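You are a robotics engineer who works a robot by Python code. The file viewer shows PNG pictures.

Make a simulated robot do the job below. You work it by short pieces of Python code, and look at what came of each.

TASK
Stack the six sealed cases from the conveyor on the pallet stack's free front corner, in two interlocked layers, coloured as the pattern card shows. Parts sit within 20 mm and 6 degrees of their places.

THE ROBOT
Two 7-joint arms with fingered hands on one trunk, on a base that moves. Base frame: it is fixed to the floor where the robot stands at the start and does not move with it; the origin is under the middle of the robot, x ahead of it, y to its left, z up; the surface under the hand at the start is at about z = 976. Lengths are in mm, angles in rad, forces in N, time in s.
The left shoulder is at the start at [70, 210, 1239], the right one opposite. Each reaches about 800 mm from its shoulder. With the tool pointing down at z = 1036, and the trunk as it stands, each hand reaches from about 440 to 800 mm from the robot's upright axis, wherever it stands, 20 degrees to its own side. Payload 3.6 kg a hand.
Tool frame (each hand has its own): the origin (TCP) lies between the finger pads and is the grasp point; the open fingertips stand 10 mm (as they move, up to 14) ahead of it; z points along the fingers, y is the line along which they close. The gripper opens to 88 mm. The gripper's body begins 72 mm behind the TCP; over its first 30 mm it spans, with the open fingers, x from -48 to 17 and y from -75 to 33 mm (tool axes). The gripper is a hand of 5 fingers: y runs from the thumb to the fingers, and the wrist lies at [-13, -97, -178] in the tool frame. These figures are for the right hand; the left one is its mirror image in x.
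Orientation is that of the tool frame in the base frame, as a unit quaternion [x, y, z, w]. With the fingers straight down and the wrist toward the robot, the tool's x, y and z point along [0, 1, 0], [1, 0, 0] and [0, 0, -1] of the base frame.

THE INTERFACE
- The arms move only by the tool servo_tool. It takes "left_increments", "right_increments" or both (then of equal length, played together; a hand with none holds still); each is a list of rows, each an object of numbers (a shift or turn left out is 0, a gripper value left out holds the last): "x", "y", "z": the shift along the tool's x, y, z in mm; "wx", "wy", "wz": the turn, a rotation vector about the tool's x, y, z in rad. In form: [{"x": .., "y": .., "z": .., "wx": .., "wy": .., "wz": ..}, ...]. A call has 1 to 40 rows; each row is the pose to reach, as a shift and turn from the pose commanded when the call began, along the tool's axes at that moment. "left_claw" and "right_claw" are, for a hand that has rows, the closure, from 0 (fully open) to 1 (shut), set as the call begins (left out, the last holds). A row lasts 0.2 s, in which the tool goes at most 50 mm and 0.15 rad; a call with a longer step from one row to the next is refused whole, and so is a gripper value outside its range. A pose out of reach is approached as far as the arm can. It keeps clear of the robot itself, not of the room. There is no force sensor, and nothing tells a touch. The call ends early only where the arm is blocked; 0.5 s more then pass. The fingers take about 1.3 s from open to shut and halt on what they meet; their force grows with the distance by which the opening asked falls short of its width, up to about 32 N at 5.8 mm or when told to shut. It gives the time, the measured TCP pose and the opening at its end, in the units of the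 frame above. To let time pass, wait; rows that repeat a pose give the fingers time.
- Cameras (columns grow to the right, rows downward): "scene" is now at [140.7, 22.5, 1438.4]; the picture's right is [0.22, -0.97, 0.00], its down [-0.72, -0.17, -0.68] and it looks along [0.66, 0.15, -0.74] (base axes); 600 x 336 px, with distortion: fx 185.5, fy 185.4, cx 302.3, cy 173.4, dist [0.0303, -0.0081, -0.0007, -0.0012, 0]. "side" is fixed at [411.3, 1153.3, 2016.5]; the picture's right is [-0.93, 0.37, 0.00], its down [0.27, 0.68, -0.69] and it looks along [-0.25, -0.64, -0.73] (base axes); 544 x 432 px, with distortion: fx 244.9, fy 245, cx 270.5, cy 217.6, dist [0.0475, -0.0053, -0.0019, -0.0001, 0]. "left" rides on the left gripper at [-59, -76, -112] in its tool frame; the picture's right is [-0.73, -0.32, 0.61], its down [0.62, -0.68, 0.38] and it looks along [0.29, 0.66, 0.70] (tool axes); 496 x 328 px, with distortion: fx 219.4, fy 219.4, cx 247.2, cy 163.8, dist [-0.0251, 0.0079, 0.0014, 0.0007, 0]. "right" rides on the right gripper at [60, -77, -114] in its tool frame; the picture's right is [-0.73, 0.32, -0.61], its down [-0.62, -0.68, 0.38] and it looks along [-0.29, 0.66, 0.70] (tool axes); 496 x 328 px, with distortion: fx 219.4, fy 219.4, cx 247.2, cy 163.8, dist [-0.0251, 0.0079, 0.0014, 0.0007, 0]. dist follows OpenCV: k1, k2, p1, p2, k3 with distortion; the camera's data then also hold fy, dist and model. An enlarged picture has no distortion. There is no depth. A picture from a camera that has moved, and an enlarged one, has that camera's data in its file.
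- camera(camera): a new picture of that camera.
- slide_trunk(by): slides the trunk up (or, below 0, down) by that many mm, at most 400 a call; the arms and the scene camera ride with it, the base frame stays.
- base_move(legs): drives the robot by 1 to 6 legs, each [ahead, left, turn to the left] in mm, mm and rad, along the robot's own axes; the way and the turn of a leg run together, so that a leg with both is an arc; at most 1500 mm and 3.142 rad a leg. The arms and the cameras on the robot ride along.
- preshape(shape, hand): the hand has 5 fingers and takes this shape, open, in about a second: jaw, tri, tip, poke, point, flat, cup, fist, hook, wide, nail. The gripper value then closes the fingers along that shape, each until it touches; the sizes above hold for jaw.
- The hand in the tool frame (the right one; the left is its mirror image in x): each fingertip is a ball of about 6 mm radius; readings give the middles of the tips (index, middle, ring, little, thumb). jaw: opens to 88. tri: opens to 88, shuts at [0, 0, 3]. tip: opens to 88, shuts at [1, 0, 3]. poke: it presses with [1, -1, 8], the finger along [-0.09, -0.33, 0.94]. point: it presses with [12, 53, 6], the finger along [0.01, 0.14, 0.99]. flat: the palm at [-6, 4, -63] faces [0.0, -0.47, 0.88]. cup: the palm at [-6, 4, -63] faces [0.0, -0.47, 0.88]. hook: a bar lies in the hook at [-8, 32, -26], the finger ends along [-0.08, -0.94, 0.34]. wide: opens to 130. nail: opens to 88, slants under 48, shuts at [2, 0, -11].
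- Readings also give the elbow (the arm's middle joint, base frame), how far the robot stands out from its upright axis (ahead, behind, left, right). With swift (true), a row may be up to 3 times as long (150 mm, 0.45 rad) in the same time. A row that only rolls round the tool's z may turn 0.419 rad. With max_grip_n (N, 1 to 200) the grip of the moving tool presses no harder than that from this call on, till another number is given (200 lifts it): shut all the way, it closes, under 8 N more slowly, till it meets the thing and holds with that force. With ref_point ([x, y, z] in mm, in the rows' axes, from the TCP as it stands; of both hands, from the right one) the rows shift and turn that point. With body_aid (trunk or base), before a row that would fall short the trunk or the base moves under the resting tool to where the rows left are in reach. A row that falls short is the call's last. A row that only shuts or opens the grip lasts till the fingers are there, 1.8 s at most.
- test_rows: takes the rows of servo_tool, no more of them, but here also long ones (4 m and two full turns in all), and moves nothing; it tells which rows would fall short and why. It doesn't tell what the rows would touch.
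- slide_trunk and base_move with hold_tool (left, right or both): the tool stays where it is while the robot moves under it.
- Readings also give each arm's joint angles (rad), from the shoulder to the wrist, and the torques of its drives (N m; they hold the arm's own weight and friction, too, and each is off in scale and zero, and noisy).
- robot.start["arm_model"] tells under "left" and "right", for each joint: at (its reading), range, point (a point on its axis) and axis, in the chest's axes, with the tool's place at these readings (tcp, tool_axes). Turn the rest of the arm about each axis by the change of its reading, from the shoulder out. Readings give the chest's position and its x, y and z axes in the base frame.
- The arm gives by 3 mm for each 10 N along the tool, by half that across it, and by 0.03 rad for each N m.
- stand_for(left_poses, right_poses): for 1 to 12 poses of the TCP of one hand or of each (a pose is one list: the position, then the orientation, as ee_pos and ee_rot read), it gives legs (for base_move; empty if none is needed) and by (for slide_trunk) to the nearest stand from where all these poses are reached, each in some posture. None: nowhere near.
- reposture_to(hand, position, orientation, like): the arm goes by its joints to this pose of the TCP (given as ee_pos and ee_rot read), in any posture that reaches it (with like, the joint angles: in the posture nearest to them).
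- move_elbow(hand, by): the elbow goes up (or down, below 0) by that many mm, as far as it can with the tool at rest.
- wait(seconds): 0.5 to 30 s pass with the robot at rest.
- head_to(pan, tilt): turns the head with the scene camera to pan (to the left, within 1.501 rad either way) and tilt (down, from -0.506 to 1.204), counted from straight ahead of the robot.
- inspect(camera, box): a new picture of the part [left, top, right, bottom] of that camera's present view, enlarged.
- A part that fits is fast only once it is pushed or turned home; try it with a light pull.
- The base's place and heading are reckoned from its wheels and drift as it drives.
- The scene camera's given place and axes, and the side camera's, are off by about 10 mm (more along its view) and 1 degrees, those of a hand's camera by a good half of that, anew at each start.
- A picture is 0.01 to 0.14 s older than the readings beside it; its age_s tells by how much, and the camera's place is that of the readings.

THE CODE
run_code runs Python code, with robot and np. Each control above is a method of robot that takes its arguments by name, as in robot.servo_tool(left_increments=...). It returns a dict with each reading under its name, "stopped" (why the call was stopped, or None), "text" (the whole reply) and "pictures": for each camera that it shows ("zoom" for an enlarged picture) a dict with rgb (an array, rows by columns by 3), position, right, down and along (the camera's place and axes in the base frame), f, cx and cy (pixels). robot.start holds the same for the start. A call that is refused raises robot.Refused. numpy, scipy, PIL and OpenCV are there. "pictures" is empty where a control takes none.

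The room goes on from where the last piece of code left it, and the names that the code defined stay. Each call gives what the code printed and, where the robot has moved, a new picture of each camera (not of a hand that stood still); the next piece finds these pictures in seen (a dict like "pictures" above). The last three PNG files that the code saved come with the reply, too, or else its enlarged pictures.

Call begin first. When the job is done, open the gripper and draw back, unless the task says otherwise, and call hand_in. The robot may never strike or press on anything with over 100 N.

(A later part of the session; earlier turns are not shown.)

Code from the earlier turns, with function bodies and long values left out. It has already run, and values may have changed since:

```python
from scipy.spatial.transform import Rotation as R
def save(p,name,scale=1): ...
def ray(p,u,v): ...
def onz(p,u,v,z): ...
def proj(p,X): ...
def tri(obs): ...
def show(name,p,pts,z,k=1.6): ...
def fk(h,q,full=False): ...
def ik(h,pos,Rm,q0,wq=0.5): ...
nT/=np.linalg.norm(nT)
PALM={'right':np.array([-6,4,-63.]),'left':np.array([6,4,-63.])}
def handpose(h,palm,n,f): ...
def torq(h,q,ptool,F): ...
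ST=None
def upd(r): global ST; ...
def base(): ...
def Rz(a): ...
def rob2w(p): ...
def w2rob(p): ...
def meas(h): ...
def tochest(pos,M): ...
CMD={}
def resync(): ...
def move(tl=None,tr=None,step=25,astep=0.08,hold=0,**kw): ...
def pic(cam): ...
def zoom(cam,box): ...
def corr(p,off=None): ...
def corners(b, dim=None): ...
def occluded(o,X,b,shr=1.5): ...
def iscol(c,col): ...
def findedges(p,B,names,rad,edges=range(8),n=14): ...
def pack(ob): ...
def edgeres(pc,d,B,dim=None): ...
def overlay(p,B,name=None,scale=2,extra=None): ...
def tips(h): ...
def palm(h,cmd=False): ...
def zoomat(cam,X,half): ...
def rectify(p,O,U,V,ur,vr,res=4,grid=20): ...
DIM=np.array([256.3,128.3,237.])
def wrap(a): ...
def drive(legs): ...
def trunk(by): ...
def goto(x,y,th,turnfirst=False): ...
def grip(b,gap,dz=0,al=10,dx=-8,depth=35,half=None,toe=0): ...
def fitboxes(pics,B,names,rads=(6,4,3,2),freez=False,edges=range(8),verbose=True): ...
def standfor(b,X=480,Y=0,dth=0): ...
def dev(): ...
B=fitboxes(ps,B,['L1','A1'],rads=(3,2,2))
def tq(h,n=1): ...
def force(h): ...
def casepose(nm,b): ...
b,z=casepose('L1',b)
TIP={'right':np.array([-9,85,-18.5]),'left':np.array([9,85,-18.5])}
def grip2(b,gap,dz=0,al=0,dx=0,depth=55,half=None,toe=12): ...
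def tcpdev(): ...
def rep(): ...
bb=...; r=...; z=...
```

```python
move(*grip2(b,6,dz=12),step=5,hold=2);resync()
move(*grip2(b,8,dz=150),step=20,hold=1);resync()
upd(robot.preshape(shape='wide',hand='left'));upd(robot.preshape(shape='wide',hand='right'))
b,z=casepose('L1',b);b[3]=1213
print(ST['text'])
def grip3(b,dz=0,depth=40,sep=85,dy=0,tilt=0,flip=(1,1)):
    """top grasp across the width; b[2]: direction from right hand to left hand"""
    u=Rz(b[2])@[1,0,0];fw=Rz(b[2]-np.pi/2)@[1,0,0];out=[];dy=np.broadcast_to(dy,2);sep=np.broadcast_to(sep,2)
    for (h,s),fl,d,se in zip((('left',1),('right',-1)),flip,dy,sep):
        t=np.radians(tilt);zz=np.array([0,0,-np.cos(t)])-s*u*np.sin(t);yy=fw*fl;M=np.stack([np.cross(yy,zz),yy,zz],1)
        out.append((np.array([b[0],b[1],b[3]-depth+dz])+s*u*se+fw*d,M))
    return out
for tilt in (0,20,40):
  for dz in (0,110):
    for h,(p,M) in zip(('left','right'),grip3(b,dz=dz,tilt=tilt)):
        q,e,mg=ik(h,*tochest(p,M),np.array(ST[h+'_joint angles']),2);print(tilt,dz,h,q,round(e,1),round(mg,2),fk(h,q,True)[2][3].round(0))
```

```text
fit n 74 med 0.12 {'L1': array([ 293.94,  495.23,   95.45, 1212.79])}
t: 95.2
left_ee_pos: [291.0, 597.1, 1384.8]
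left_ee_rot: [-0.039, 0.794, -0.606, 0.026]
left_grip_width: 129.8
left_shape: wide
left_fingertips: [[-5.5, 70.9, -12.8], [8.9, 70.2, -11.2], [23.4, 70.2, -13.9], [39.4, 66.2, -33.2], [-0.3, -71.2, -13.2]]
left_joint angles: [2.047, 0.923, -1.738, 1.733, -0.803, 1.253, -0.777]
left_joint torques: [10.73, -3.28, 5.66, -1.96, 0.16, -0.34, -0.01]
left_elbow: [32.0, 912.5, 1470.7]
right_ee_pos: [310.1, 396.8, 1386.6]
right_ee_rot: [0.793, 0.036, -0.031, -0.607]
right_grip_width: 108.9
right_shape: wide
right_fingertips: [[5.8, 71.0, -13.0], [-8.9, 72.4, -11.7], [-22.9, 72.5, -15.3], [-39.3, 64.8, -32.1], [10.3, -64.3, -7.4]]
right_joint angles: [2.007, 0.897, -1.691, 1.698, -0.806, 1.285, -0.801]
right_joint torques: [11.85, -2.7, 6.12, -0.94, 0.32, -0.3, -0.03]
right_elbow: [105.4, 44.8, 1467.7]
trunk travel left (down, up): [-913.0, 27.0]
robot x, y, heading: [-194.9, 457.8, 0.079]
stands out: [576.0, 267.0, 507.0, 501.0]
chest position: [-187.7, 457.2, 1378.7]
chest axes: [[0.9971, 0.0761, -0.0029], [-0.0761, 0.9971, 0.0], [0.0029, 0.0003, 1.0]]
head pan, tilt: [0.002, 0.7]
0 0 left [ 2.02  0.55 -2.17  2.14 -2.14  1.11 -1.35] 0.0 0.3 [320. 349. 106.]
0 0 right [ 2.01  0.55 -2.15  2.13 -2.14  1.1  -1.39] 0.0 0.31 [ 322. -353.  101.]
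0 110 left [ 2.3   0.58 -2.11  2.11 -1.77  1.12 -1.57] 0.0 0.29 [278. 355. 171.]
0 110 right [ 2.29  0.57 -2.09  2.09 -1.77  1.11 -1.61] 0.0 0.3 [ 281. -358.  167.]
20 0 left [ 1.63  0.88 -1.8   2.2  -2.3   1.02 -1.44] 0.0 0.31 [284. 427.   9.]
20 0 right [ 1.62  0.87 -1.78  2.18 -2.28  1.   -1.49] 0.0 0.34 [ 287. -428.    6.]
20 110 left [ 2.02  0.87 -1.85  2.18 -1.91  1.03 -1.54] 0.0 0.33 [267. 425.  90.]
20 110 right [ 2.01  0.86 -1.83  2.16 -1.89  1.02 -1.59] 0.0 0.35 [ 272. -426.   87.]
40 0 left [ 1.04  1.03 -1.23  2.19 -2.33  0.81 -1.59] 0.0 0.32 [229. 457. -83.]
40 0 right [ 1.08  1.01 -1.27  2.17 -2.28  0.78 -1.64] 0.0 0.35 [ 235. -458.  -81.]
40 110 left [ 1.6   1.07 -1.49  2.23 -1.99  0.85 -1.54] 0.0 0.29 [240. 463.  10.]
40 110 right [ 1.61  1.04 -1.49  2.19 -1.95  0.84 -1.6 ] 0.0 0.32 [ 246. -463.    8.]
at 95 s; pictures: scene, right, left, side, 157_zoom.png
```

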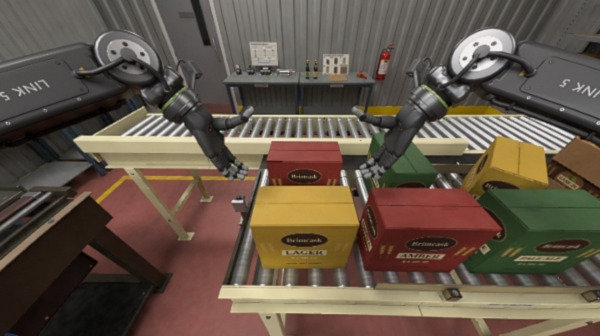

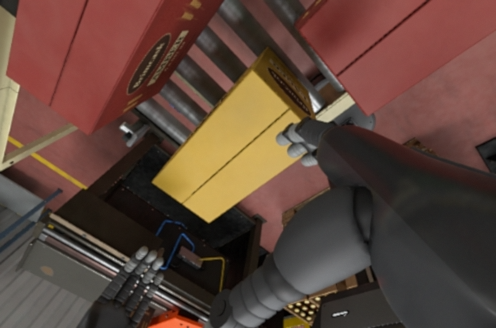

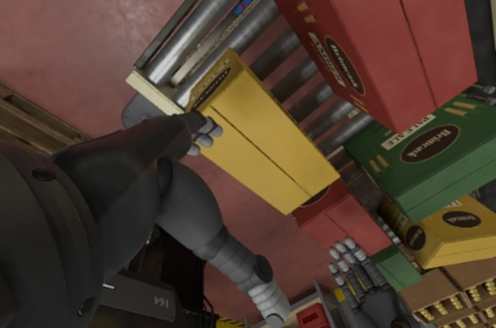

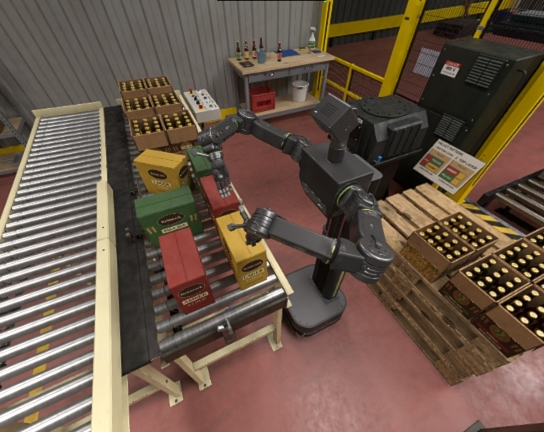

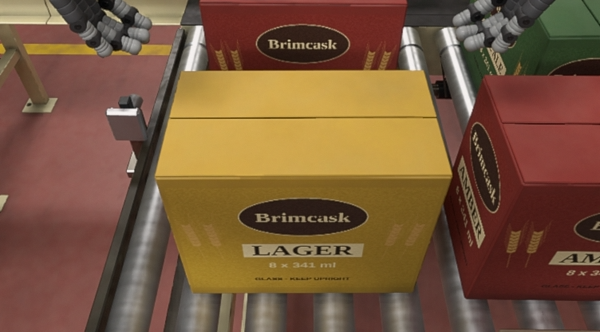

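```python
resync()
move(*grip3(b,dz=120,sep=150,depth=0),step=25,astep=0.1,hold=2)
resync()
move(*grip3(b,dz=50,sep=90,depth=0),step=20,hold=2);dev()
print(ST['text'])
z=zoomat('side',(meas('left')[0]+meas('right')[0])/2+[0,0,30],45);save(z,'a.png',1.5)
p_,M_=meas('right')
zz=zoomat('scene',p_+[0,0,40],90);save(zz,'b.png',1.5)
rectify(z,meas('left')[0],meas('left')[1][:,1],meas('left')[1][:,2],(-130,110),(-160,90),3).save('c.png')
```

```text
l: palm out 0.8 dz 0.6 dx -1.2 rot(x,f,n) [0.0, -0.006, 0.007] tq [10.17, -1.74, 4.75, -2.82, -0.58, -0.01, 0.04]
r: palm out 0.6 dz 0.6 dx -0.2 rot(x,f,n) [-0.0, 0.004, -0.005] tq [10.77, -1.41, 4.78, -2.16, -0.34, -0.06, -0.05]
 gap 191.0 z 1326.6 1326.6
t: 101.8
left_ee_pos: [286.1, 583.2, 1263.7]
left_ee_rot: [0.674, 0.739, -0.003, 0.003]
left_grip_width: 129.8
left_shape: wide
left_fingertips: [[-5.5, 70.9, -12.8], [8.9, 70.2, -11.2], [23.4, 70.2, -13.9], [39.4, 66.2, -33.2], [-0.3, -71.2, -13.2]]
left_joint angles: [2.293, 0.579, -2.149, 2.138, -1.824, 1.091, -1.52]
left_joint torques: [10.17, -1.74, 4.75, -2.82, -0.58, -0.01, 0.04]
left_elbow: [65.9, 833.8, 1541.5]
right_ee_pos: [302.6, 405.8, 1263.6]
right_ee_rot: [0.672, 0.741, 0.002, -0.002]
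right_grip_width: 130.0
right_shape: wide
right_fingertips: [[5.8, 71.0, -13.0], [-9.2, 71.7, -10.9], [-23.6, 70.9, -14.4], [-38.1, 65.2, -32.3], [-0.4, -71.0, -13.7]]
right_joint angles: [2.269, 0.588, -2.129, 2.126, -1.833, 1.087, -1.569]
right_joint torques: [10.77, -1.41, 4.78, -2.16, -0.34, -0.06, -0.05]
right_elbow: [122.1, 116.6, 1535.6]
left joints allow a turn about the tool's z of: [0.873, -1.396]
right joints allow a turn about the tool's z of: [1.571, -0.873]
trunk travel left (down, up): [-913.0, 27.0]
robot x, y, heading: [-194.9, 457.8, 0.079]
stands out: [571.0, 267.0, 431.0, 433.0]
chest position: [-188.5, 457.7, 1374.6]
chest axes: [[0.9971, 0.0761, -0.0025], [-0.0761, 0.9971, 0.0001], [0.0025, 0.0001, 1.0]]
head pan, tilt: [0.002, 0.7]
at 102 s; pictures: scene, right, left, side, a.png, b.png, c.png
```

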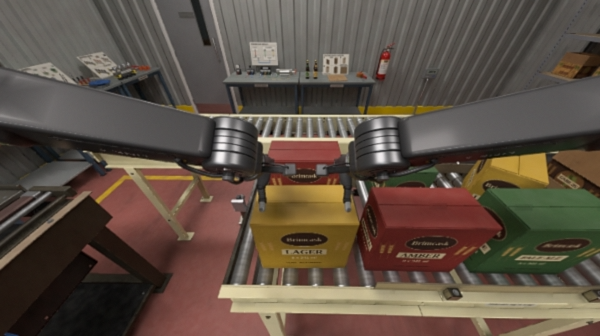

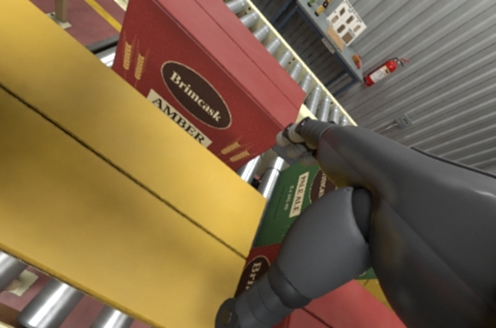

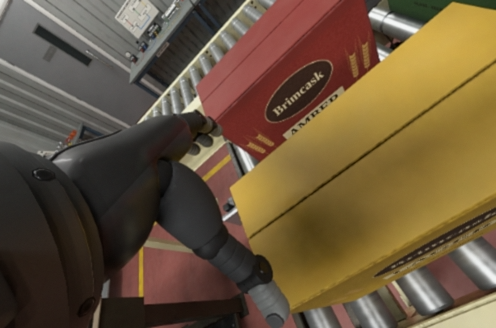

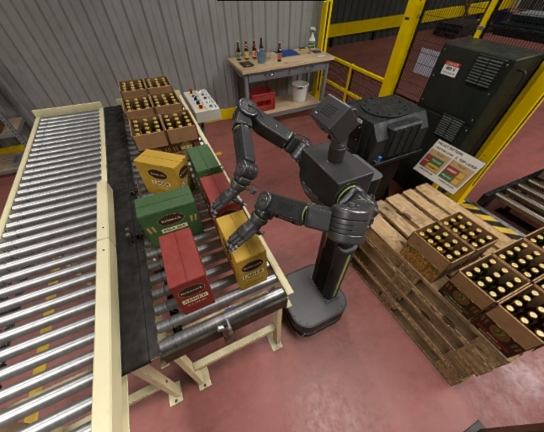

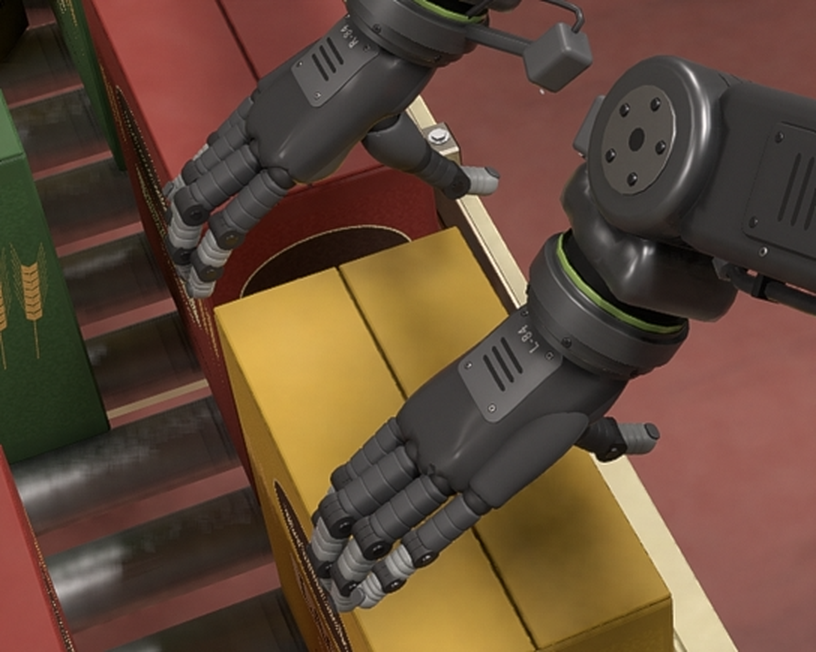

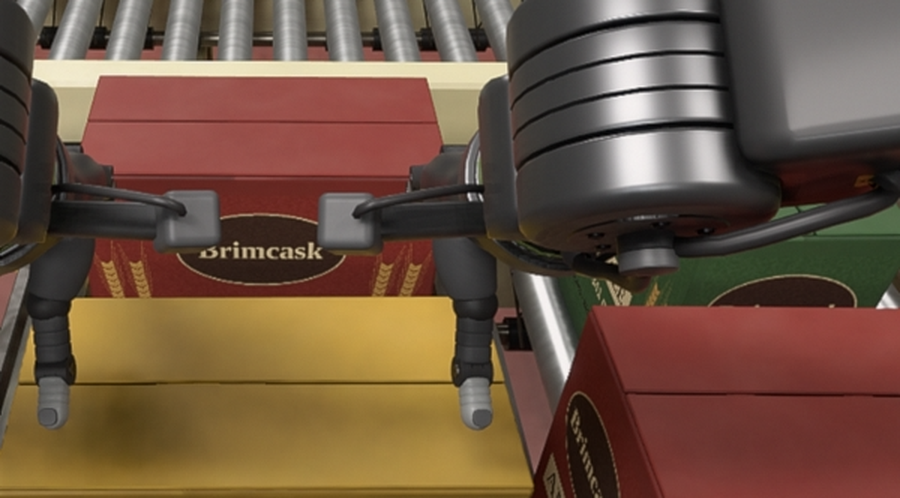

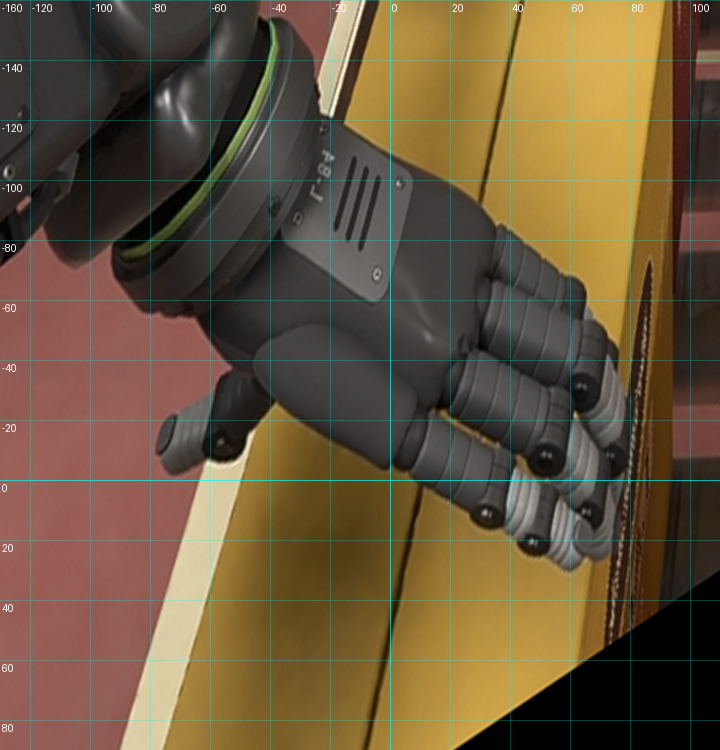

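```python
resync()
move(*grip3(b,dz=120,sep=150,depth=0),step=25,hold=1)
move(*grip2(b,10,dz=150,toe=30),step=25,astep=0.1,hold=1)
upd(robot.preshape(shape='flat',hand='left'));upd(robot.preshape(shape='flat',hand='right'));upd(robot.wait(seconds=1))
resync();move(*grip2(b,6,dz=80,toe=30),step=20,hold=1)
resync();move(*grip2(b,5,toe=30,depth=45),step=12,hold=2);T0={h:tq(h) for h in CMD};rep()
r=move(*grip2(b,-15,toe=30,depth=45),step=4,hold=3);rep()
for dz in (4,8,12,16,20):
    r=move(*grip2(b,-15,dz=dz,toe=30,depth=45),step=4,hold=3);print('dz',dz);rep()
    if r['stopped']: break
    bb,z=casepose('L1',b)
    if bb[3]>1216: break
save(zoomat('scene',tips('right')[1]+[0,0,20],50),'a.png',1.4)
```

```text
l: palm out 0.5 dz 1.2 dx 0.3 rot(x,f,n) [-0.001, -0.002, -0.007] tq [10.43, -2.91, 6.41, -1.28, 0.29, -0.17, 0.05]
r: palm out -4.1 dz 2.6 dx -0.5 rot(x,f,n) [-0.014, -0.001, 0.006] tq [9.03, -0.91, 2.31, -1.11, -0.86, 0.25, -0.03]
 gap 370.7 z 1248.7 1250.1
 F [0. 0. 0.] [0. 0. 0.] tcpdev [[0.4, -1.2, -1.2], [-0.7, -1.5, 3.4]]
 tips n [array([ 1.12,  1.4 ,  1.51, -0.43, -0.39]), array([ 0.41,  2.44,  2.3 , -1.06, -0.12])]
l: palm out 3.4 dz 3.1 dx -1.3 rot(x,f,n) [-0.058, 0.002, -0.012] tq [9.32, -8.97, 7.28, 2.62, 2.14, -1.24, -0.07]
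r: palm out 4.5 dz 2.6 dx 1.7 rot(x,f,n) [-0.05, -0.005, 0.008] tq [11.77, -7.55, 7.82, 4.09, 2.33, -0.98, -0.05]
 gap 345.0 z 1250.6 1250.1
 F [  2.92 -18.64  -6.06] [-1.83 21.13  5.77] tcpdev [[-0.8, 0.4, -5.5], [1.2, 0.4, -6.4]]
 tips n [array([ 1.12, -3.16, -0.21, -0.43, -0.39]), array([ 0.41, -3.35,  0.76, -1.06, -0.12])]
dz 4
l: palm out 6.3 dz 0.3 dx -0.3 rot(x,f,n) [-0.062, 0.0, -0.015] tq [13.03, -9.11, 11.75, 2.81, 3.46, -1.84, -0.17]
r: palm out 6.5 dz -0.2 dx 2.3 rot(x,f,n) [-0.05, -0.003, 0.011] tq [15.36, -8.42, 11.02, 2.93, 3.27, -1.54, -0.15]
 gap 347.4 z 1251.8 1251.3
 F [  2.86 -20.89   3.83] [ 4.1  22.88 13.1 ] tcpdev [[0.1, 3.4, -7.3], [1.8, 3.1, -7.2]]
 tips n [array([ 1.12, -2.7 ,  1.71, -0.43, -0.39]), array([ 0.41, -3.35,  1.81, -1.06, -0.12])]
fit n 74 med 0.11 {'L1': array([ 293.91,  495.16,   95.5 , 1212.93])}
dz 8
l: palm out 7.2 dz -0.5 dx -2.1 rot(x,f,n) [-0.061, 0.003, -0.016] tq [15.82, -9.05, 13.61, 2.45, 4.09, -2.17, -0.14]
r: palm out 7.7 dz -3.3 dx 1.7 rot(x,f,n) [-0.052, -0.004, 0.013] tq [16.51, -8.09, 12.57, 3.91, 3.83, -1.75, -0.18]
 gap 347.6 z 1255.0 1252.2
 F [  3.3  -20.97   9.55] [-0.25 23.84 16.69] tcpdev [[-1.5, 4.1, -7.9], [1.1, 6.4, -6.9]]
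 tips n [array([ 1.12, -2.19,  1.09, -0.43, -0.39]), array([ 1.61, -2.05,  1.81, -1.06, -0.12])]
fit n 74 med 0.12 {'L1': array([ 294.  ,  495.07,   95.43, 1212.83])}
dz 12
l: palm out 7.2 dz -1.9 dx -1.0 rot(x,f,n) [-0.058, -0.003, -0.012] tq [15.83, -9.87, 13.6, 2.39, 4.29, -2.24, -0.12]
r: palm out 9.1 dz -2.8 dx 1.0 rot(x,f,n) [-0.053, -0.003, 0.009] tq [16.09, -8.33, 12.05, 3.83, 3.87, -1.46, -0.04]
 gap 348.7 z 1257.6 1256.7
 F [  5.42 -22.72   9.18] [ 0.5  23.62 16.23] tcpdev [[-0.9, 5.3, -7.1], [0.6, 5.9, -8.8]]
 tips n [array([ 1.62, -2.19,  1.09, -0.43, -0.39]), array([ 1.67, -1.07,  1.05, -1.06, -0.12])]
fit n 74 med 0.18 {'L1': array([ 293.82,  495.12,   95.49, 1213.1 ])}
dz 16
l: palm out 8.4 dz -3.3 dx -1.3 rot(x,f,n) [-0.058, 0.001, -0.011] tq [15.57, -8.95, 13.74, 2.58, 4.27, -2.09, -0.08]
r: palm out 8.2 dz -2.5 dx 2.6 rot(x,f,n) [-0.055, -0.003, 0.011] tq [16.13, -8.88, 12.8, 3.51, 4.02, -1.66, -0.15]
 gap 348.5 z 1260.2 1261.0
 F [  2.68 -20.97  10.06] [ 3.18 24.98 16.69] tcpdev [[-0.9, 6.7, -7.8], [2.2, 5.8, -7.9]]
 tips n [array([ 2.08, -1.96,  1.42, -0.43, -0.39]), array([ 3.01, -0.78,  1.83, -1.06, -0.12])]
fit n 74 med 0.15 {'L1': array([ 293.93,  495.06,   95.5 , 1212.9 ])}
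dz 20
l: palm out 7.8 dz -1.7 dx -2.0 rot(x,f,n) [-0.058, -0.001, -0.009] tq [16.16, -10.09, 13.33, 2.95, 4.31, -2.16, -0.09]
r: palm out 7.6 dz -2.6 dx 3.0 rot(x,f,n) [-0.053, -0.01, 0.011] tq [16.0, -8.21, 11.79, 3.53, 3.94, -1.42, -0.05]
 gap 347.9 z 1265.8 1264.9
 F [  3.32 -23.33   9.52] [ 1.2  23.4  15.67] tcpdev [[-1.9, 5.1, -7.9], [2.1, 5.7, -7.1]]
 tips n [array([ 2.97, -1.14,  1.59, -0.43, -0.39]), array([ 0.39, -2.54,  0.87, -1.06, -0.12])]
fit n 74 med 0.09 {'L1': array([ 294.11,  495.19,   95.43, 1212.68])}
at 126 s; pictures: scene, right, left, side, a.png
```

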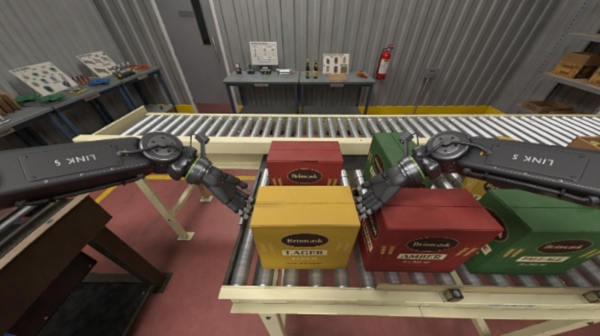

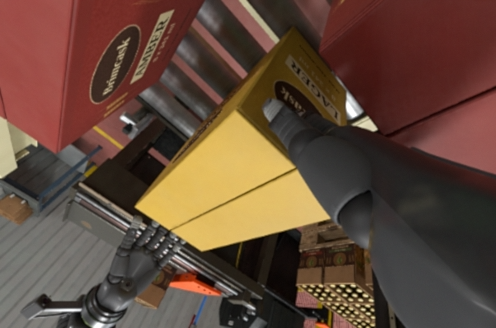

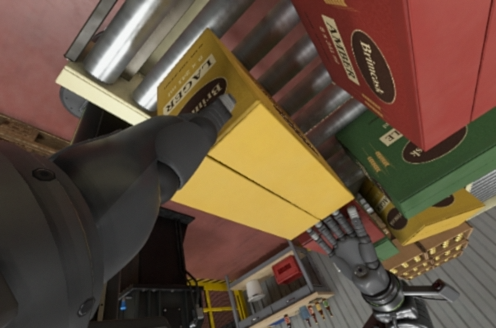

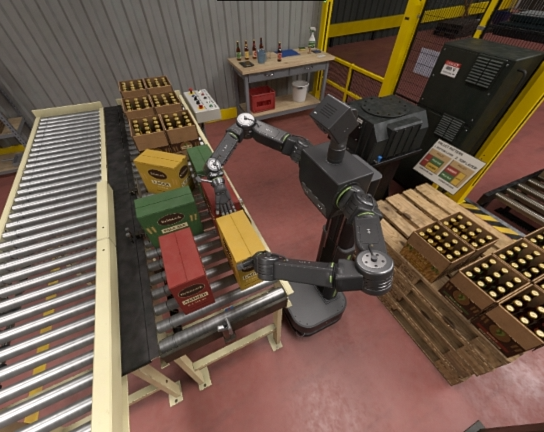

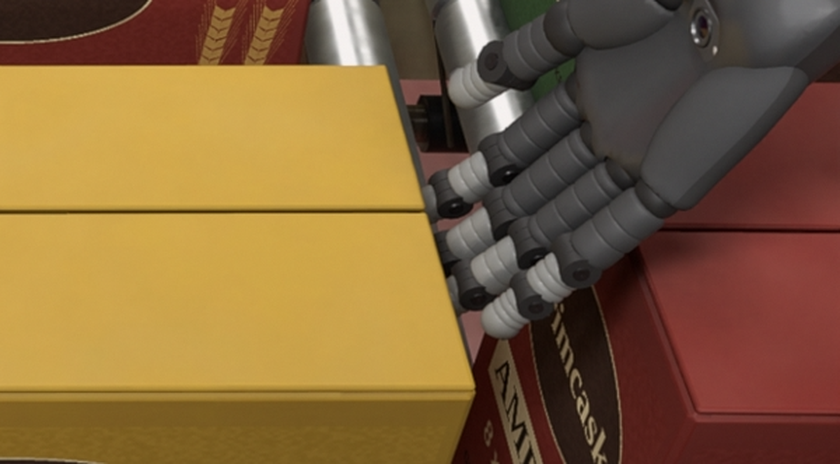

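```python
move(*grip2(b,2,dz=16,toe=30,depth=45),step=5,hold=2);resync()
move(*grip2(b,4,dz=170,toe=30,depth=45),step=20,hold=1);resync()
ps=[pic('scene'),zoomat('scene',B['A1'][[0,1,3]]-[0,0,80],130)];ps[1]['rs']=2
B['L1']=b.copy();B=fitboxes(ps,B,['L1','A1'],rads=(4,3,2,2));b=B['L1'].copy()
def gripY(b,gap,dz=0,depth=25,cp=(0,62,-30),half=None,toe=0,al=0,dx=0):
    """squeeze along tool y; cp = contact point in the (right) tool frame"""
    u=Rz(b[2])@[1,0,0];fw=Rz(b[2]-np.pi/2)@[1,0,0];half=DIM[0]/2 if half is None else half;out=[]
    gap=np.broadcast_to(gap,2);toe=np.broadcast_to(toe,2);al=np.broadcast_to(al,2)
    for (h,s),g,t,a in zip((('left',1),('right',-1)),gap,np.radians(toe),np.radians(al)):
        P=np.array([b[0],b[1],b[3]-depth+dz])+fw*dx+s*u*(half+g)
        n=-s*u;f=fw*np.sin(a)+np.array([0,0,-np.cos(a)])
        yy=n*np.cos(t)-f*np.sin(t);zz=f*np.cos(t)+n*np.sin(t);M=np.stack([np.cross(yy,zz),yy,zz],1)
        out.append((P-M@(np.array(cp,float)*[-s,1,1]),M))
    return out
for toe in (0,-15):
  for al in (0,20):
    for dz in (0,120):
        h='right';p,M=gripY(b,0,dz=dz,toe=toe,al=al)[1]
        for q0 in (ST[h+'_joint angles'],[1.5,1.2,-1.5,2,-1.5,0.5,2.5]):
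            q,e,mg=ik(h,*tochest(p,M),np.array(q0),2);print(toe,al,dz,h,q,round(e,1),round(mg,2),fk(h,q,True)[2][3].round(0))
upd(robot.preshape(shape='hook',hand='left'));upd(robot.preshape(shape='fist',hand='right'));upd(robot.wait(seconds=1))
print(ST['left_fingertips'],ST['right_fingertips'])
for h,nm in (('left','a.png'),('right','b.png')):
    p_,M_=meas(h);zz=zoomat('scene',p_+M_@[0,0,-50],90)
    rectify(zz,p_,M_[:,1],M_[:,2],(-110,110),(-150,40),3.5).save(nm)
```

```text
fit n 254 med 0.22 {'L1': array([ 294.09,  495.49,   95.41, 1213.  ]), 'A1': array([ 313.91,  179.35,   94.43, 1213.59])}
0 0 0 right [ 1.65  0.97 -1.8   1.68 -0.97  1.03  2.05] 0.0 0.38 [ 263. -450.    9.]
0 0 0 right [ 1.65  0.97 -1.8   1.68 -0.97  1.03  2.05] 0.0 0.38 [ 263. -450.    9.]
0 0 120 right [ 2.02  0.94 -1.95  1.66 -0.77  1.18  2.1 ] 0.0 0.23 [ 254. -444.   79.]
0 0 120 right [ 2.02  0.94 -1.95  1.66 -0.77  1.18  2.1 ] 0.0 0.23 [ 254. -444.   79.]
0 20 0 right [ 1.41  1.12 -1.52  1.91 -1.35  0.85  2.1 ] 0.0 0.57 [ 226. -475.  -24.]
0 20 0 right [ 1.41  1.12 -1.52  1.91 -1.35  0.85  2.1 ] 0.0 0.57 [ 226. -475.  -24.]
0 20 120 right [ 1.86  1.1  -1.69  1.89 -1.11  1.    2.15] 0.0 0.42 [ 225. -473.   43.]
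0 20 120 right [ 1.86  1.1  -1.69  1.89 -1.11  1.    2.15] 0.0 0.42 [ 225. -473.   43.]
-15 0 0 right [ 1.87  0.86 -1.99  1.72 -1.1   1.1   2.25] 0.0 0.32 [ 281. -428.   53.]
-15 0 0 right [ 1.87  0.86 -1.99  1.72 -1.1   1.1   2.25] 0.0 0.32 [ 281. -428.   53.]
-15 0 120 right [ 2.22  0.79 -2.13  1.65 -0.83  1.25  2.2 ] 0.0 0.17 [ 262. -413.  129.]
-15 0 120 right [ 2.22  0.79 -2.13  1.65 -0.83  1.25  2.2 ] 0.0 0.17 [ 262. -413.  129.]
-15 20 0 right [ 1.65  1.05 -1.7   2.01 -1.6   0.98  2.45] 0.0 0.43 [ 244. -464.   10.]
-15 20 0 right [ 1.65  1.05 -1.7   2.01 -1.6   0.98  2.45] 0.0 0.43 [ 244. -464.   10.]
-15 20 120 right [ 2.11  1.   -1.88  1.94 -1.26  1.1   2.39] 0.0 0.32 [ 234. -455.   89.]
-15 20 120 right [ 2.11  1.   -1.88  1.94 -1.26  1.1   2.39] 0.0 0.32 [ 234. -455.   89.]
[[-6.9, 28.4, -14.1], [8.5, 31.4, -9.5], [24.4, 25.9, -12.5], [38.9, 18.2, -25.6], [-40.5, 41.6, -34.6]] [[3.8, -4.0, -49.5], [-8.8, -6.4, -47.8], [-20.8, -7.2, -52.9], [-31.3, -8.2, -55.3], [16.1, 15.2, -16.6]]
at 134 s; pictures: scene, right, left, side, a.png, b.png
```

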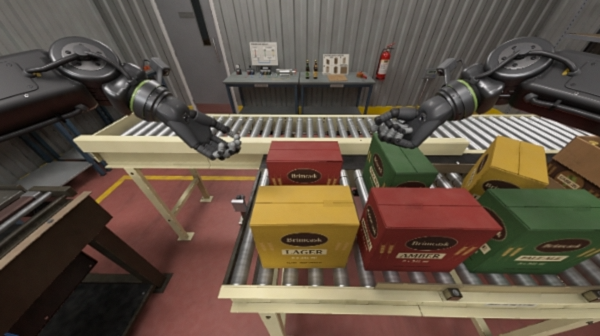

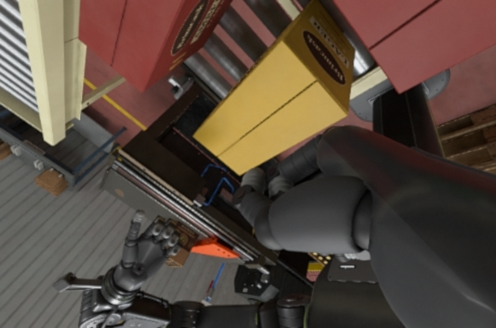

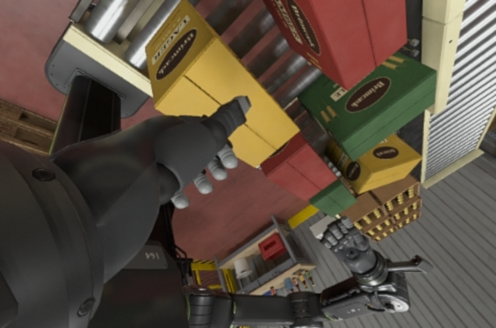

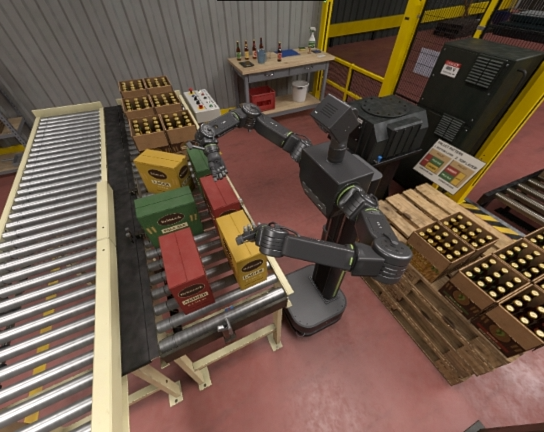

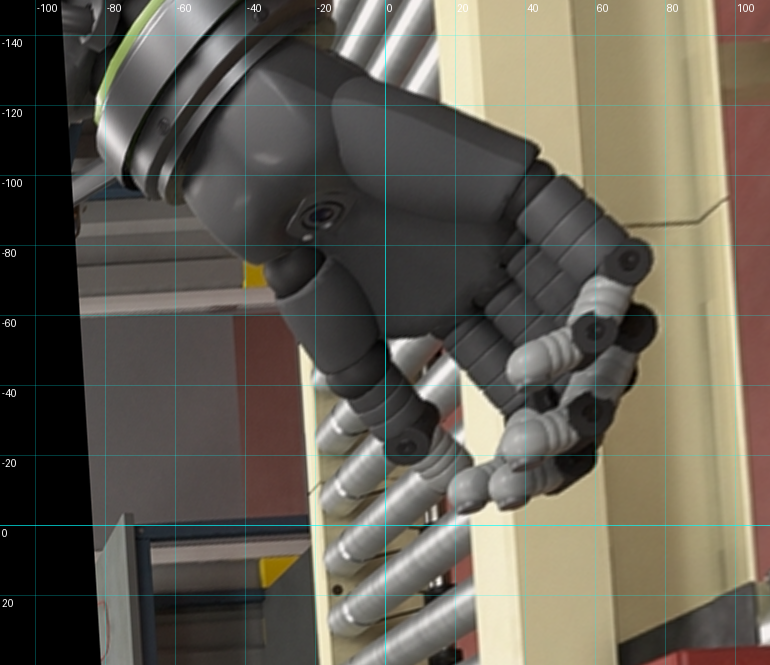

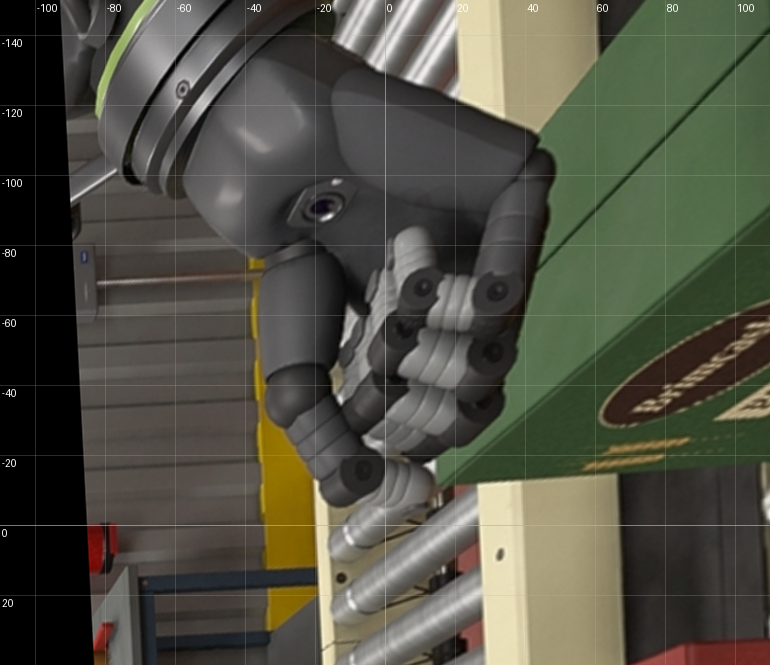

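```python
upd(robot.preshape(shape='flat',hand='right'));upd(robot.preshape(shape='fist',hand='left'));upd(robot.wait(seconds=1));resync()
move(None,grip2(b,7,dz=100,toe=8,depth=80)[1],step=20,hold=1);resync()
move(None,grip2(b,7,toe=8,depth=80)[1],step=15,hold=2);T0={h:tq(h) for h in CMD};dev()
for g in (-15,-30,-45):
    r=move(None,grip2(b,g,toe=8,depth=80)[1],step=4,hold=2);print(force('right')[:3],tcpdev())
    if r['stopped']: break
move(None,grip2(b,-15,toe=8,depth=80)[1],step=8,hold=1);resync()
move(None,grip2(b,-10,dz=200,toe=20,depth=80)[1],step=20,hold=1);resync()
b2=b.copy();b2[:2]+=(Rz(b[2])@[27,0,0])[:2]
b2,z=casepose('L1',b2);overlay(z,{'L1':b2},'a.png',1.5)
```

```text
l: palm out -0.1 dz 0.0 dx -0.3 rot(x,f,n) [0.0, 0.0, 0.0] tq [9.68, -4.47, 6.07, -1.99, 0.36, -0.34, 0.0]
r: palm out 0.1 dz -0.0 dx 1.8 rot(x,f,n) [-0.001, -0.01, -0.003] tq [12.26, -3.2, 5.08, -1.41, 0.2, -0.34, 0.08]
 gap 392.5 z 1418.7 1224.3
[-0.68 10.9   2.14] [[-0.9, -0.2, 3.3], [2.3, 4.8, -6.9]]
[-4.38 10.67  5.73] [[-1.4, -0.1, 3.4], [2.1, 5.9, -7.5]]
[-6.37  9.82  5.14] [[-1.3, -0.5, 3.9], [2.2, 5.1, -7.9]]
fit n 74 med 0.13 {'L1': array([ 291.43,  527.41,   95.68, 1212.56])}
at 152 s; pictures: scene, right, left, side, a.png
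```

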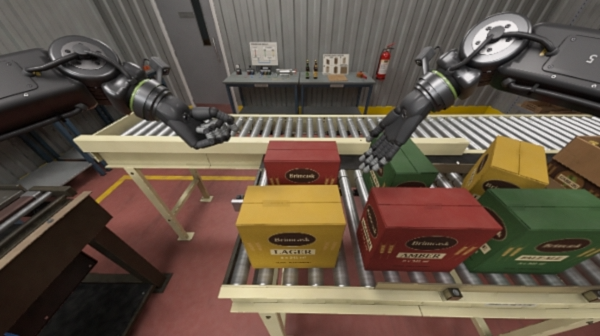

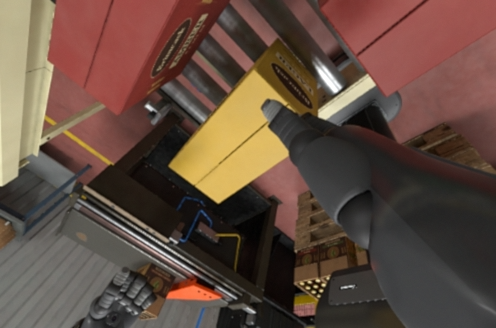

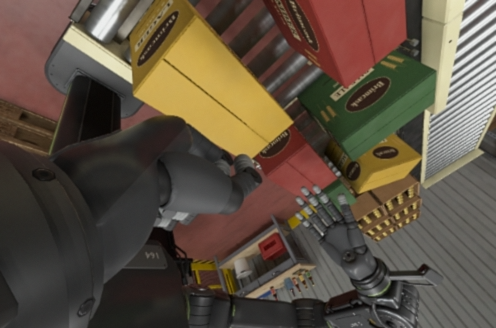

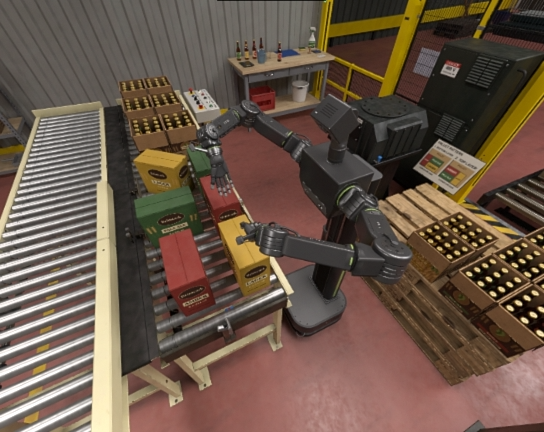

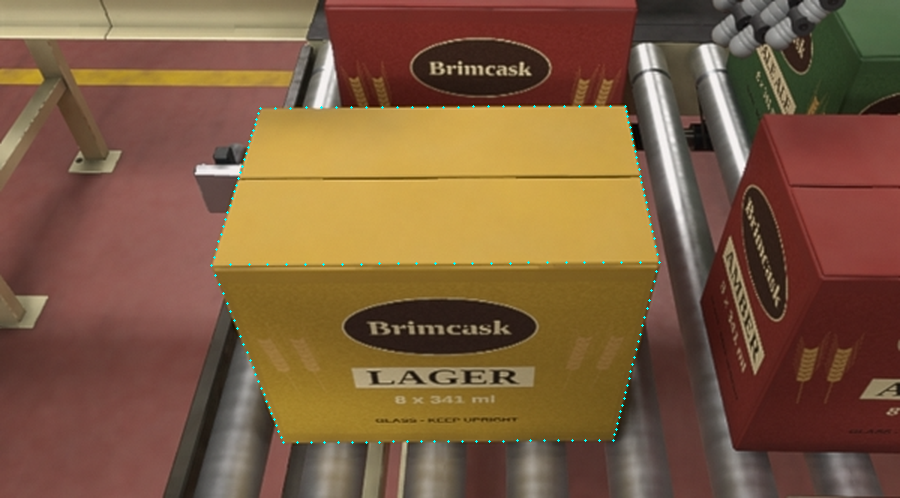

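```python
b=b2.copy();b[3]=1213;B['L1']=b.copy()
upd(robot.preshape(shape='fist',hand='right'))
CPF=(-12,35,-45)
def repos(h,pose,q0):
    q,e,mg=ik(h,*tochest(*pose),np.array(q0,float),2);print(h,q,round(e,1),round(mg,2))
    upd(robot.reposture_to(hand=h,position=pose[0].tolist(),orientation=R.from_matrix(pose[1]).as_quat().tolist(),like=q.tolist()));CMD[h]=meas(h)
tl_,tr_=gripY(b,40,dz=175,cp=CPF,toe=5,al=5)
repos('right',tr_,[2.02,0.94,-1.95,1.66,-0.77,1.18,2.1]);repos('left',tl_,[2.02,0.94,-1.95,1.66,-0.77,1.18,2.1])
resync();move(*gripY(b,10,dz=100,cp=CPF),step=20,hold=2);resync()
print(ST['text'])
for h,nm in (('left','a.png'),('right','b.png')):
    p_,M_=meas(h);zz=zoomat('scene',p_+M_@[0,0,-50],90)
    rectify(zz,p_,M_[:,1],M_[:,2],(-130,80),(-170,30),3.5).save(nm)
p_,M_=meas('right');zz=zoomat('side',p_+M_@[0,0,-50],45);rectify(zz,p_+M_@[0,35,0],M_[:,0],M_[:,2],(-100,110),(-170,30),3.5).save('c.png')
```

```text
right [ 2.03  0.98 -1.84  1.74 -0.76  1.12  2.14] 0.0 0.29
left [ 2.06  1.14 -1.87  1.72 -0.76  1.23  2.06] 0.0 0.18
t: 160.7
left_ee_pos: [262.6, 699.2, 1244.1]
left_ee_rot: [0.999, 0.051, 0.001, 0.002]
left_grip_width: 80.7
left_shape: fist
left_fingertips: [[-5.6, -5.1, -49.8], [7.3, -6.0, -47.8], [20.8, -8.3, -52.4], [31.2, -8.9, -56.0], [-16.5, 14.7, -16.4]]
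left_joint angles: [1.904, 1.073, -1.864, 1.785, -0.892, 1.134, 2.154]
left_joint torques: [9.85, -2.96, 6.06, -1.38, 0.26, -0.23, 0.07]
left_elbow: [8.1, 938.8, 1427.3]
right_ee_pos: [296.5, 353.7, 1241.8]
right_ee_rot: [-0.051, 0.999, 0.001, -0.002]
right_grip_width: 0.2
right_shape: fist
right_fingertips: [[6.3, -4.6, -48.5], [-8.2, -5.4, -48.1], [-21.3, -7.8, -52.1], [-30.6, -7.8, -55.7], [16.9, 14.5, -17.1]]
right_joint angles: [1.902, 0.899, -1.88, 1.773, -0.876, 1.045, 2.222]
right_joint torques: [12.77, -2.34, 5.73, -0.83, 0.5, -0.24, 0.0]
right_elbow: [114.7, 47.6, 1443.2]
left joints allow a turn about the tool's z of: [0.698, -0.524]
right joints allow a turn about the tool's z of: [0.524, -0.698]
trunk travel left (down, up): [-913.0, 27.0]
robot x, y, heading: [-194.9, 457.8, 0.079]
stands out: [547.0, 267.0, 538.0, 506.0]
chest position: [-187.1, 458.4, 1380.2]
chest axes: [[0.9971, 0.0761, -0.0027], [-0.0761, 0.9971, -0.0002], [0.0026, 0.0004, 1.0]]
head pan, tilt: [0.002, 0.7]
at 161 s; pictures: scene, right, left, side, a.png, b.png, c.png
```

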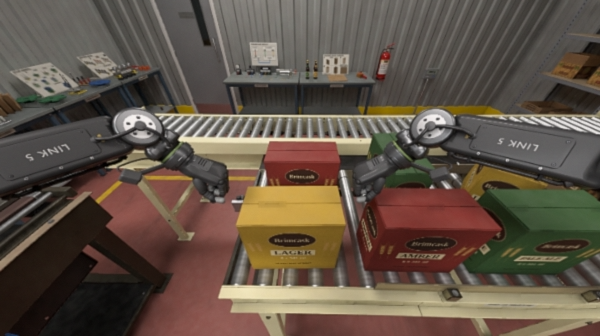

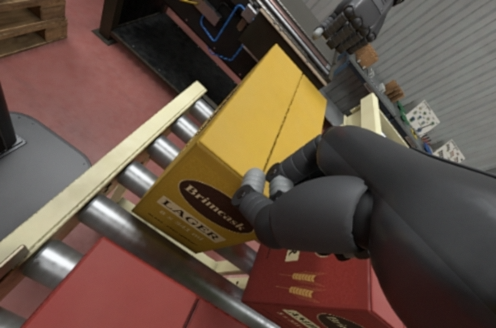

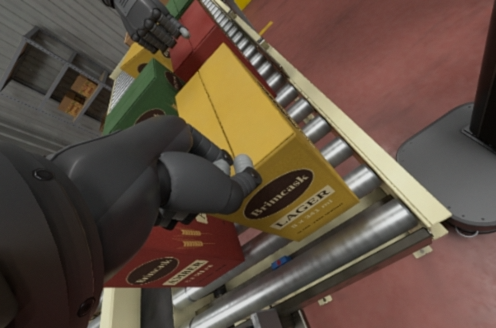

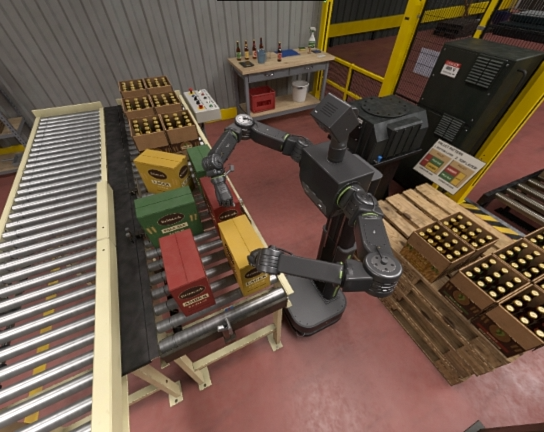

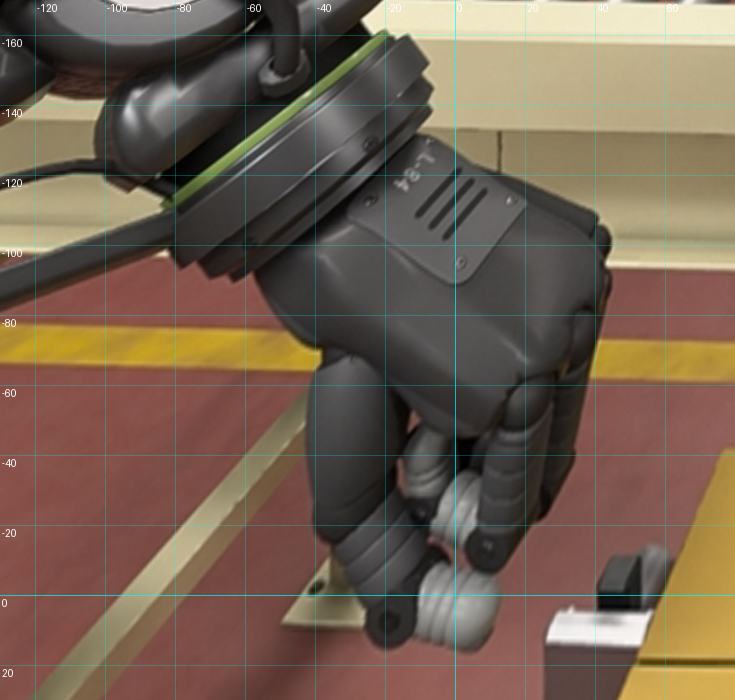

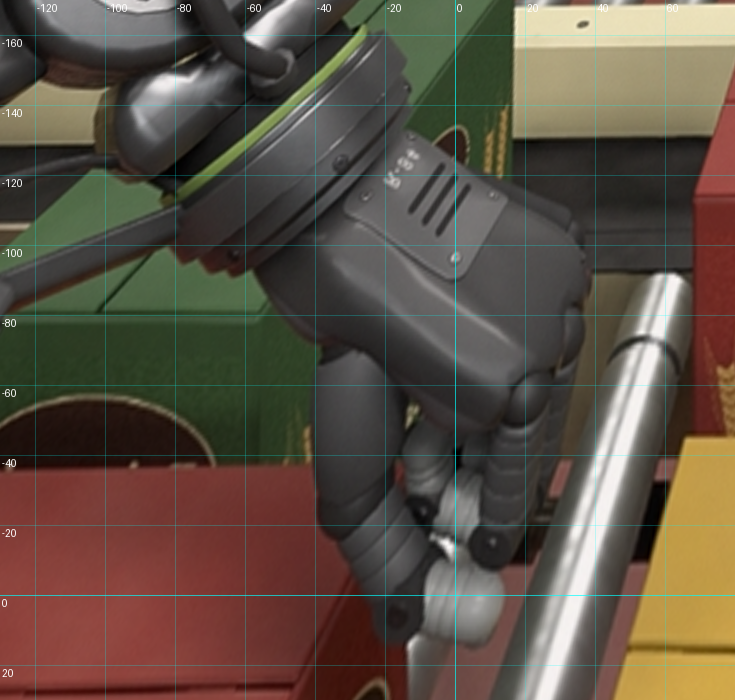

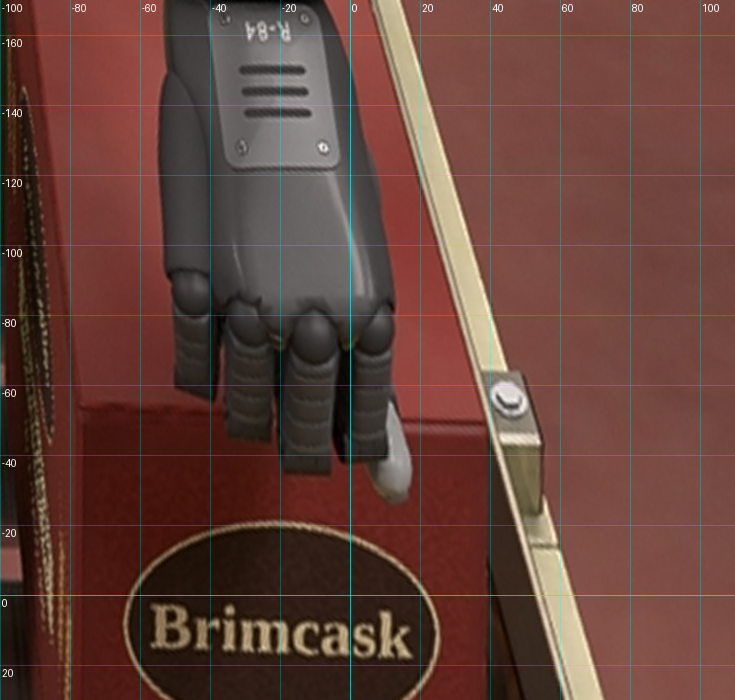

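```python
CPF=(-12,32,-50)
kw=dict(cp=CPF,toe=4,depth=26)
move(*gripY(b,(10,7),dz=80,**kw),step=15,hold=1);resync()
move(*gripY(b,(10,7),**kw),step=10,hold=3);T0={h:tq(h) for h in CMD}
def rep():
    print('  F',force('left')[:3].round(0),force('right')[:3].round(0),'tcpdev',tcpdev(),'rot',[R.from_matrix(CMD[h][1].T@meas(h)[1]).as_rotvec().round(3).tolist() for h in('left','right')],'\n    tq',ST['left_joint torques'],ST['right_joint torques'],'z',meas('left')[0][2],meas('right')[0][2],'chest',ST['chest position'],ST['chest axes'][0][2])
rep()
for g in (0,-4,-8,-12):
    r=move(*gripY(b,g,**kw),step=4,hold=3);print('g',g);rep()
    if r['stopped']: break
print(ST['left_fingertips'],ST['right_fingertips'])
save(zoomat('scene',meas('right')[0]+[0,0,50],60),'a.png',1.4)
```

```text
F [0. 0. 0.] [0. 0. 0.] tcpdev [[0.6, 0.7, -0.5], [-1.2, 0.3, 1.2]] rot [[0.004, 0.0, 0.007], [-0.004, 0.0, -0.001]] 
    tq [11.02, -0.27, 5.66, -0.02, 0.27, -0.23, 0.04] [13.1, -0.57, 5.67, 0.62, 0.3, -0.22, 0.05] z 1135.4 1133.7 chest [-187.5, 458.0, 1388.3] -0.0029
g 0
  F [ 2. -5. -0.] [ 1.  6. -1.] tcpdev [[2.1, -1.2, 0.3], [-0.1, -1.5, 0.7]] rot [[-0.007, 0.004, 0.003], [-0.01, 0.0, -0.003]] 
    tq [10.37, -2.68, 6.8, 1.11, 0.89, -0.37, -0.04] [12.74, -2.91, 6.33, 1.53, 0.68, -0.79, 0.12] z 1134.5 1134.1 chest [-187.3, 458.1, 1388.3] -0.0031
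g -4
  F [  3. -18.  -0.] [ 0. 18. -0.] tcpdev [[1.3, -4.2, 2.4], [-0.1, -3.4, 0.8]] rot [[-0.033, 0.007, -0.001], [-0.032, 0.001, 0.005]] 
    tq [10.87, -7.91, 7.83, 4.12, 1.63, -0.99, 0.11] [12.79, -7.77, 7.83, 4.65, 1.58, -1.09, 0.13] z 1132.2 1133.9 chest [-187.3, 458.2, 1388.3] -0.0031
g -8
  F [  7. -28.   2.] [ 2. 31. -2.] tcpdev [[0.9, -6.0, 1.1], [-0.5, -7.2, 0.6]] rot [[-0.051, 0.004, -0.005], [-0.034, -0.005, 0.005]] 
    tq [11.99, -12.47, 10.0, 6.21, 2.82, -1.47, 0.12] [12.52, -12.56, 9.77, 6.94, 2.59, -2.42, 0.33] z 1133.4 1133.8 chest [-187.3, 456.4, 1387.7] -0.0025
g -12
  F [  7. -42.   2.] [-1. 44. -2.] tcpdev [[0.4, -8.7, 2.3], [0.0, -9.4, 0.6]] rot [[-0.075, 0.009, -0.013], [-0.042, -0.01, 0.011]] 
    tq [12.41, -18.13, 11.25, 9.88, 3.64, -1.97, 0.22] [11.52, -17.7, 11.74, 10.87, 3.87, -3.17, 0.32] z 1132.0 1133.6 chest [-187.4, 456.3, 1387.7] -0.0024
[[-5.6, -5.1, -49.8], [8.2, -6.9, -48.2], [20.8, -8.3, -52.4], [31.2, -8.9, -56.0], [-16.5, 14.7, -16.4]] [[6.3, -4.6, -48.5], [-8.6, -6.7, -48.0], [-21.3, -7.8, -52.1], [-30.6, -7.8, -55.7], [16.9, 14.5, -17.1]]
at 169 s; pictures: scene, right, left, side, a.png
```

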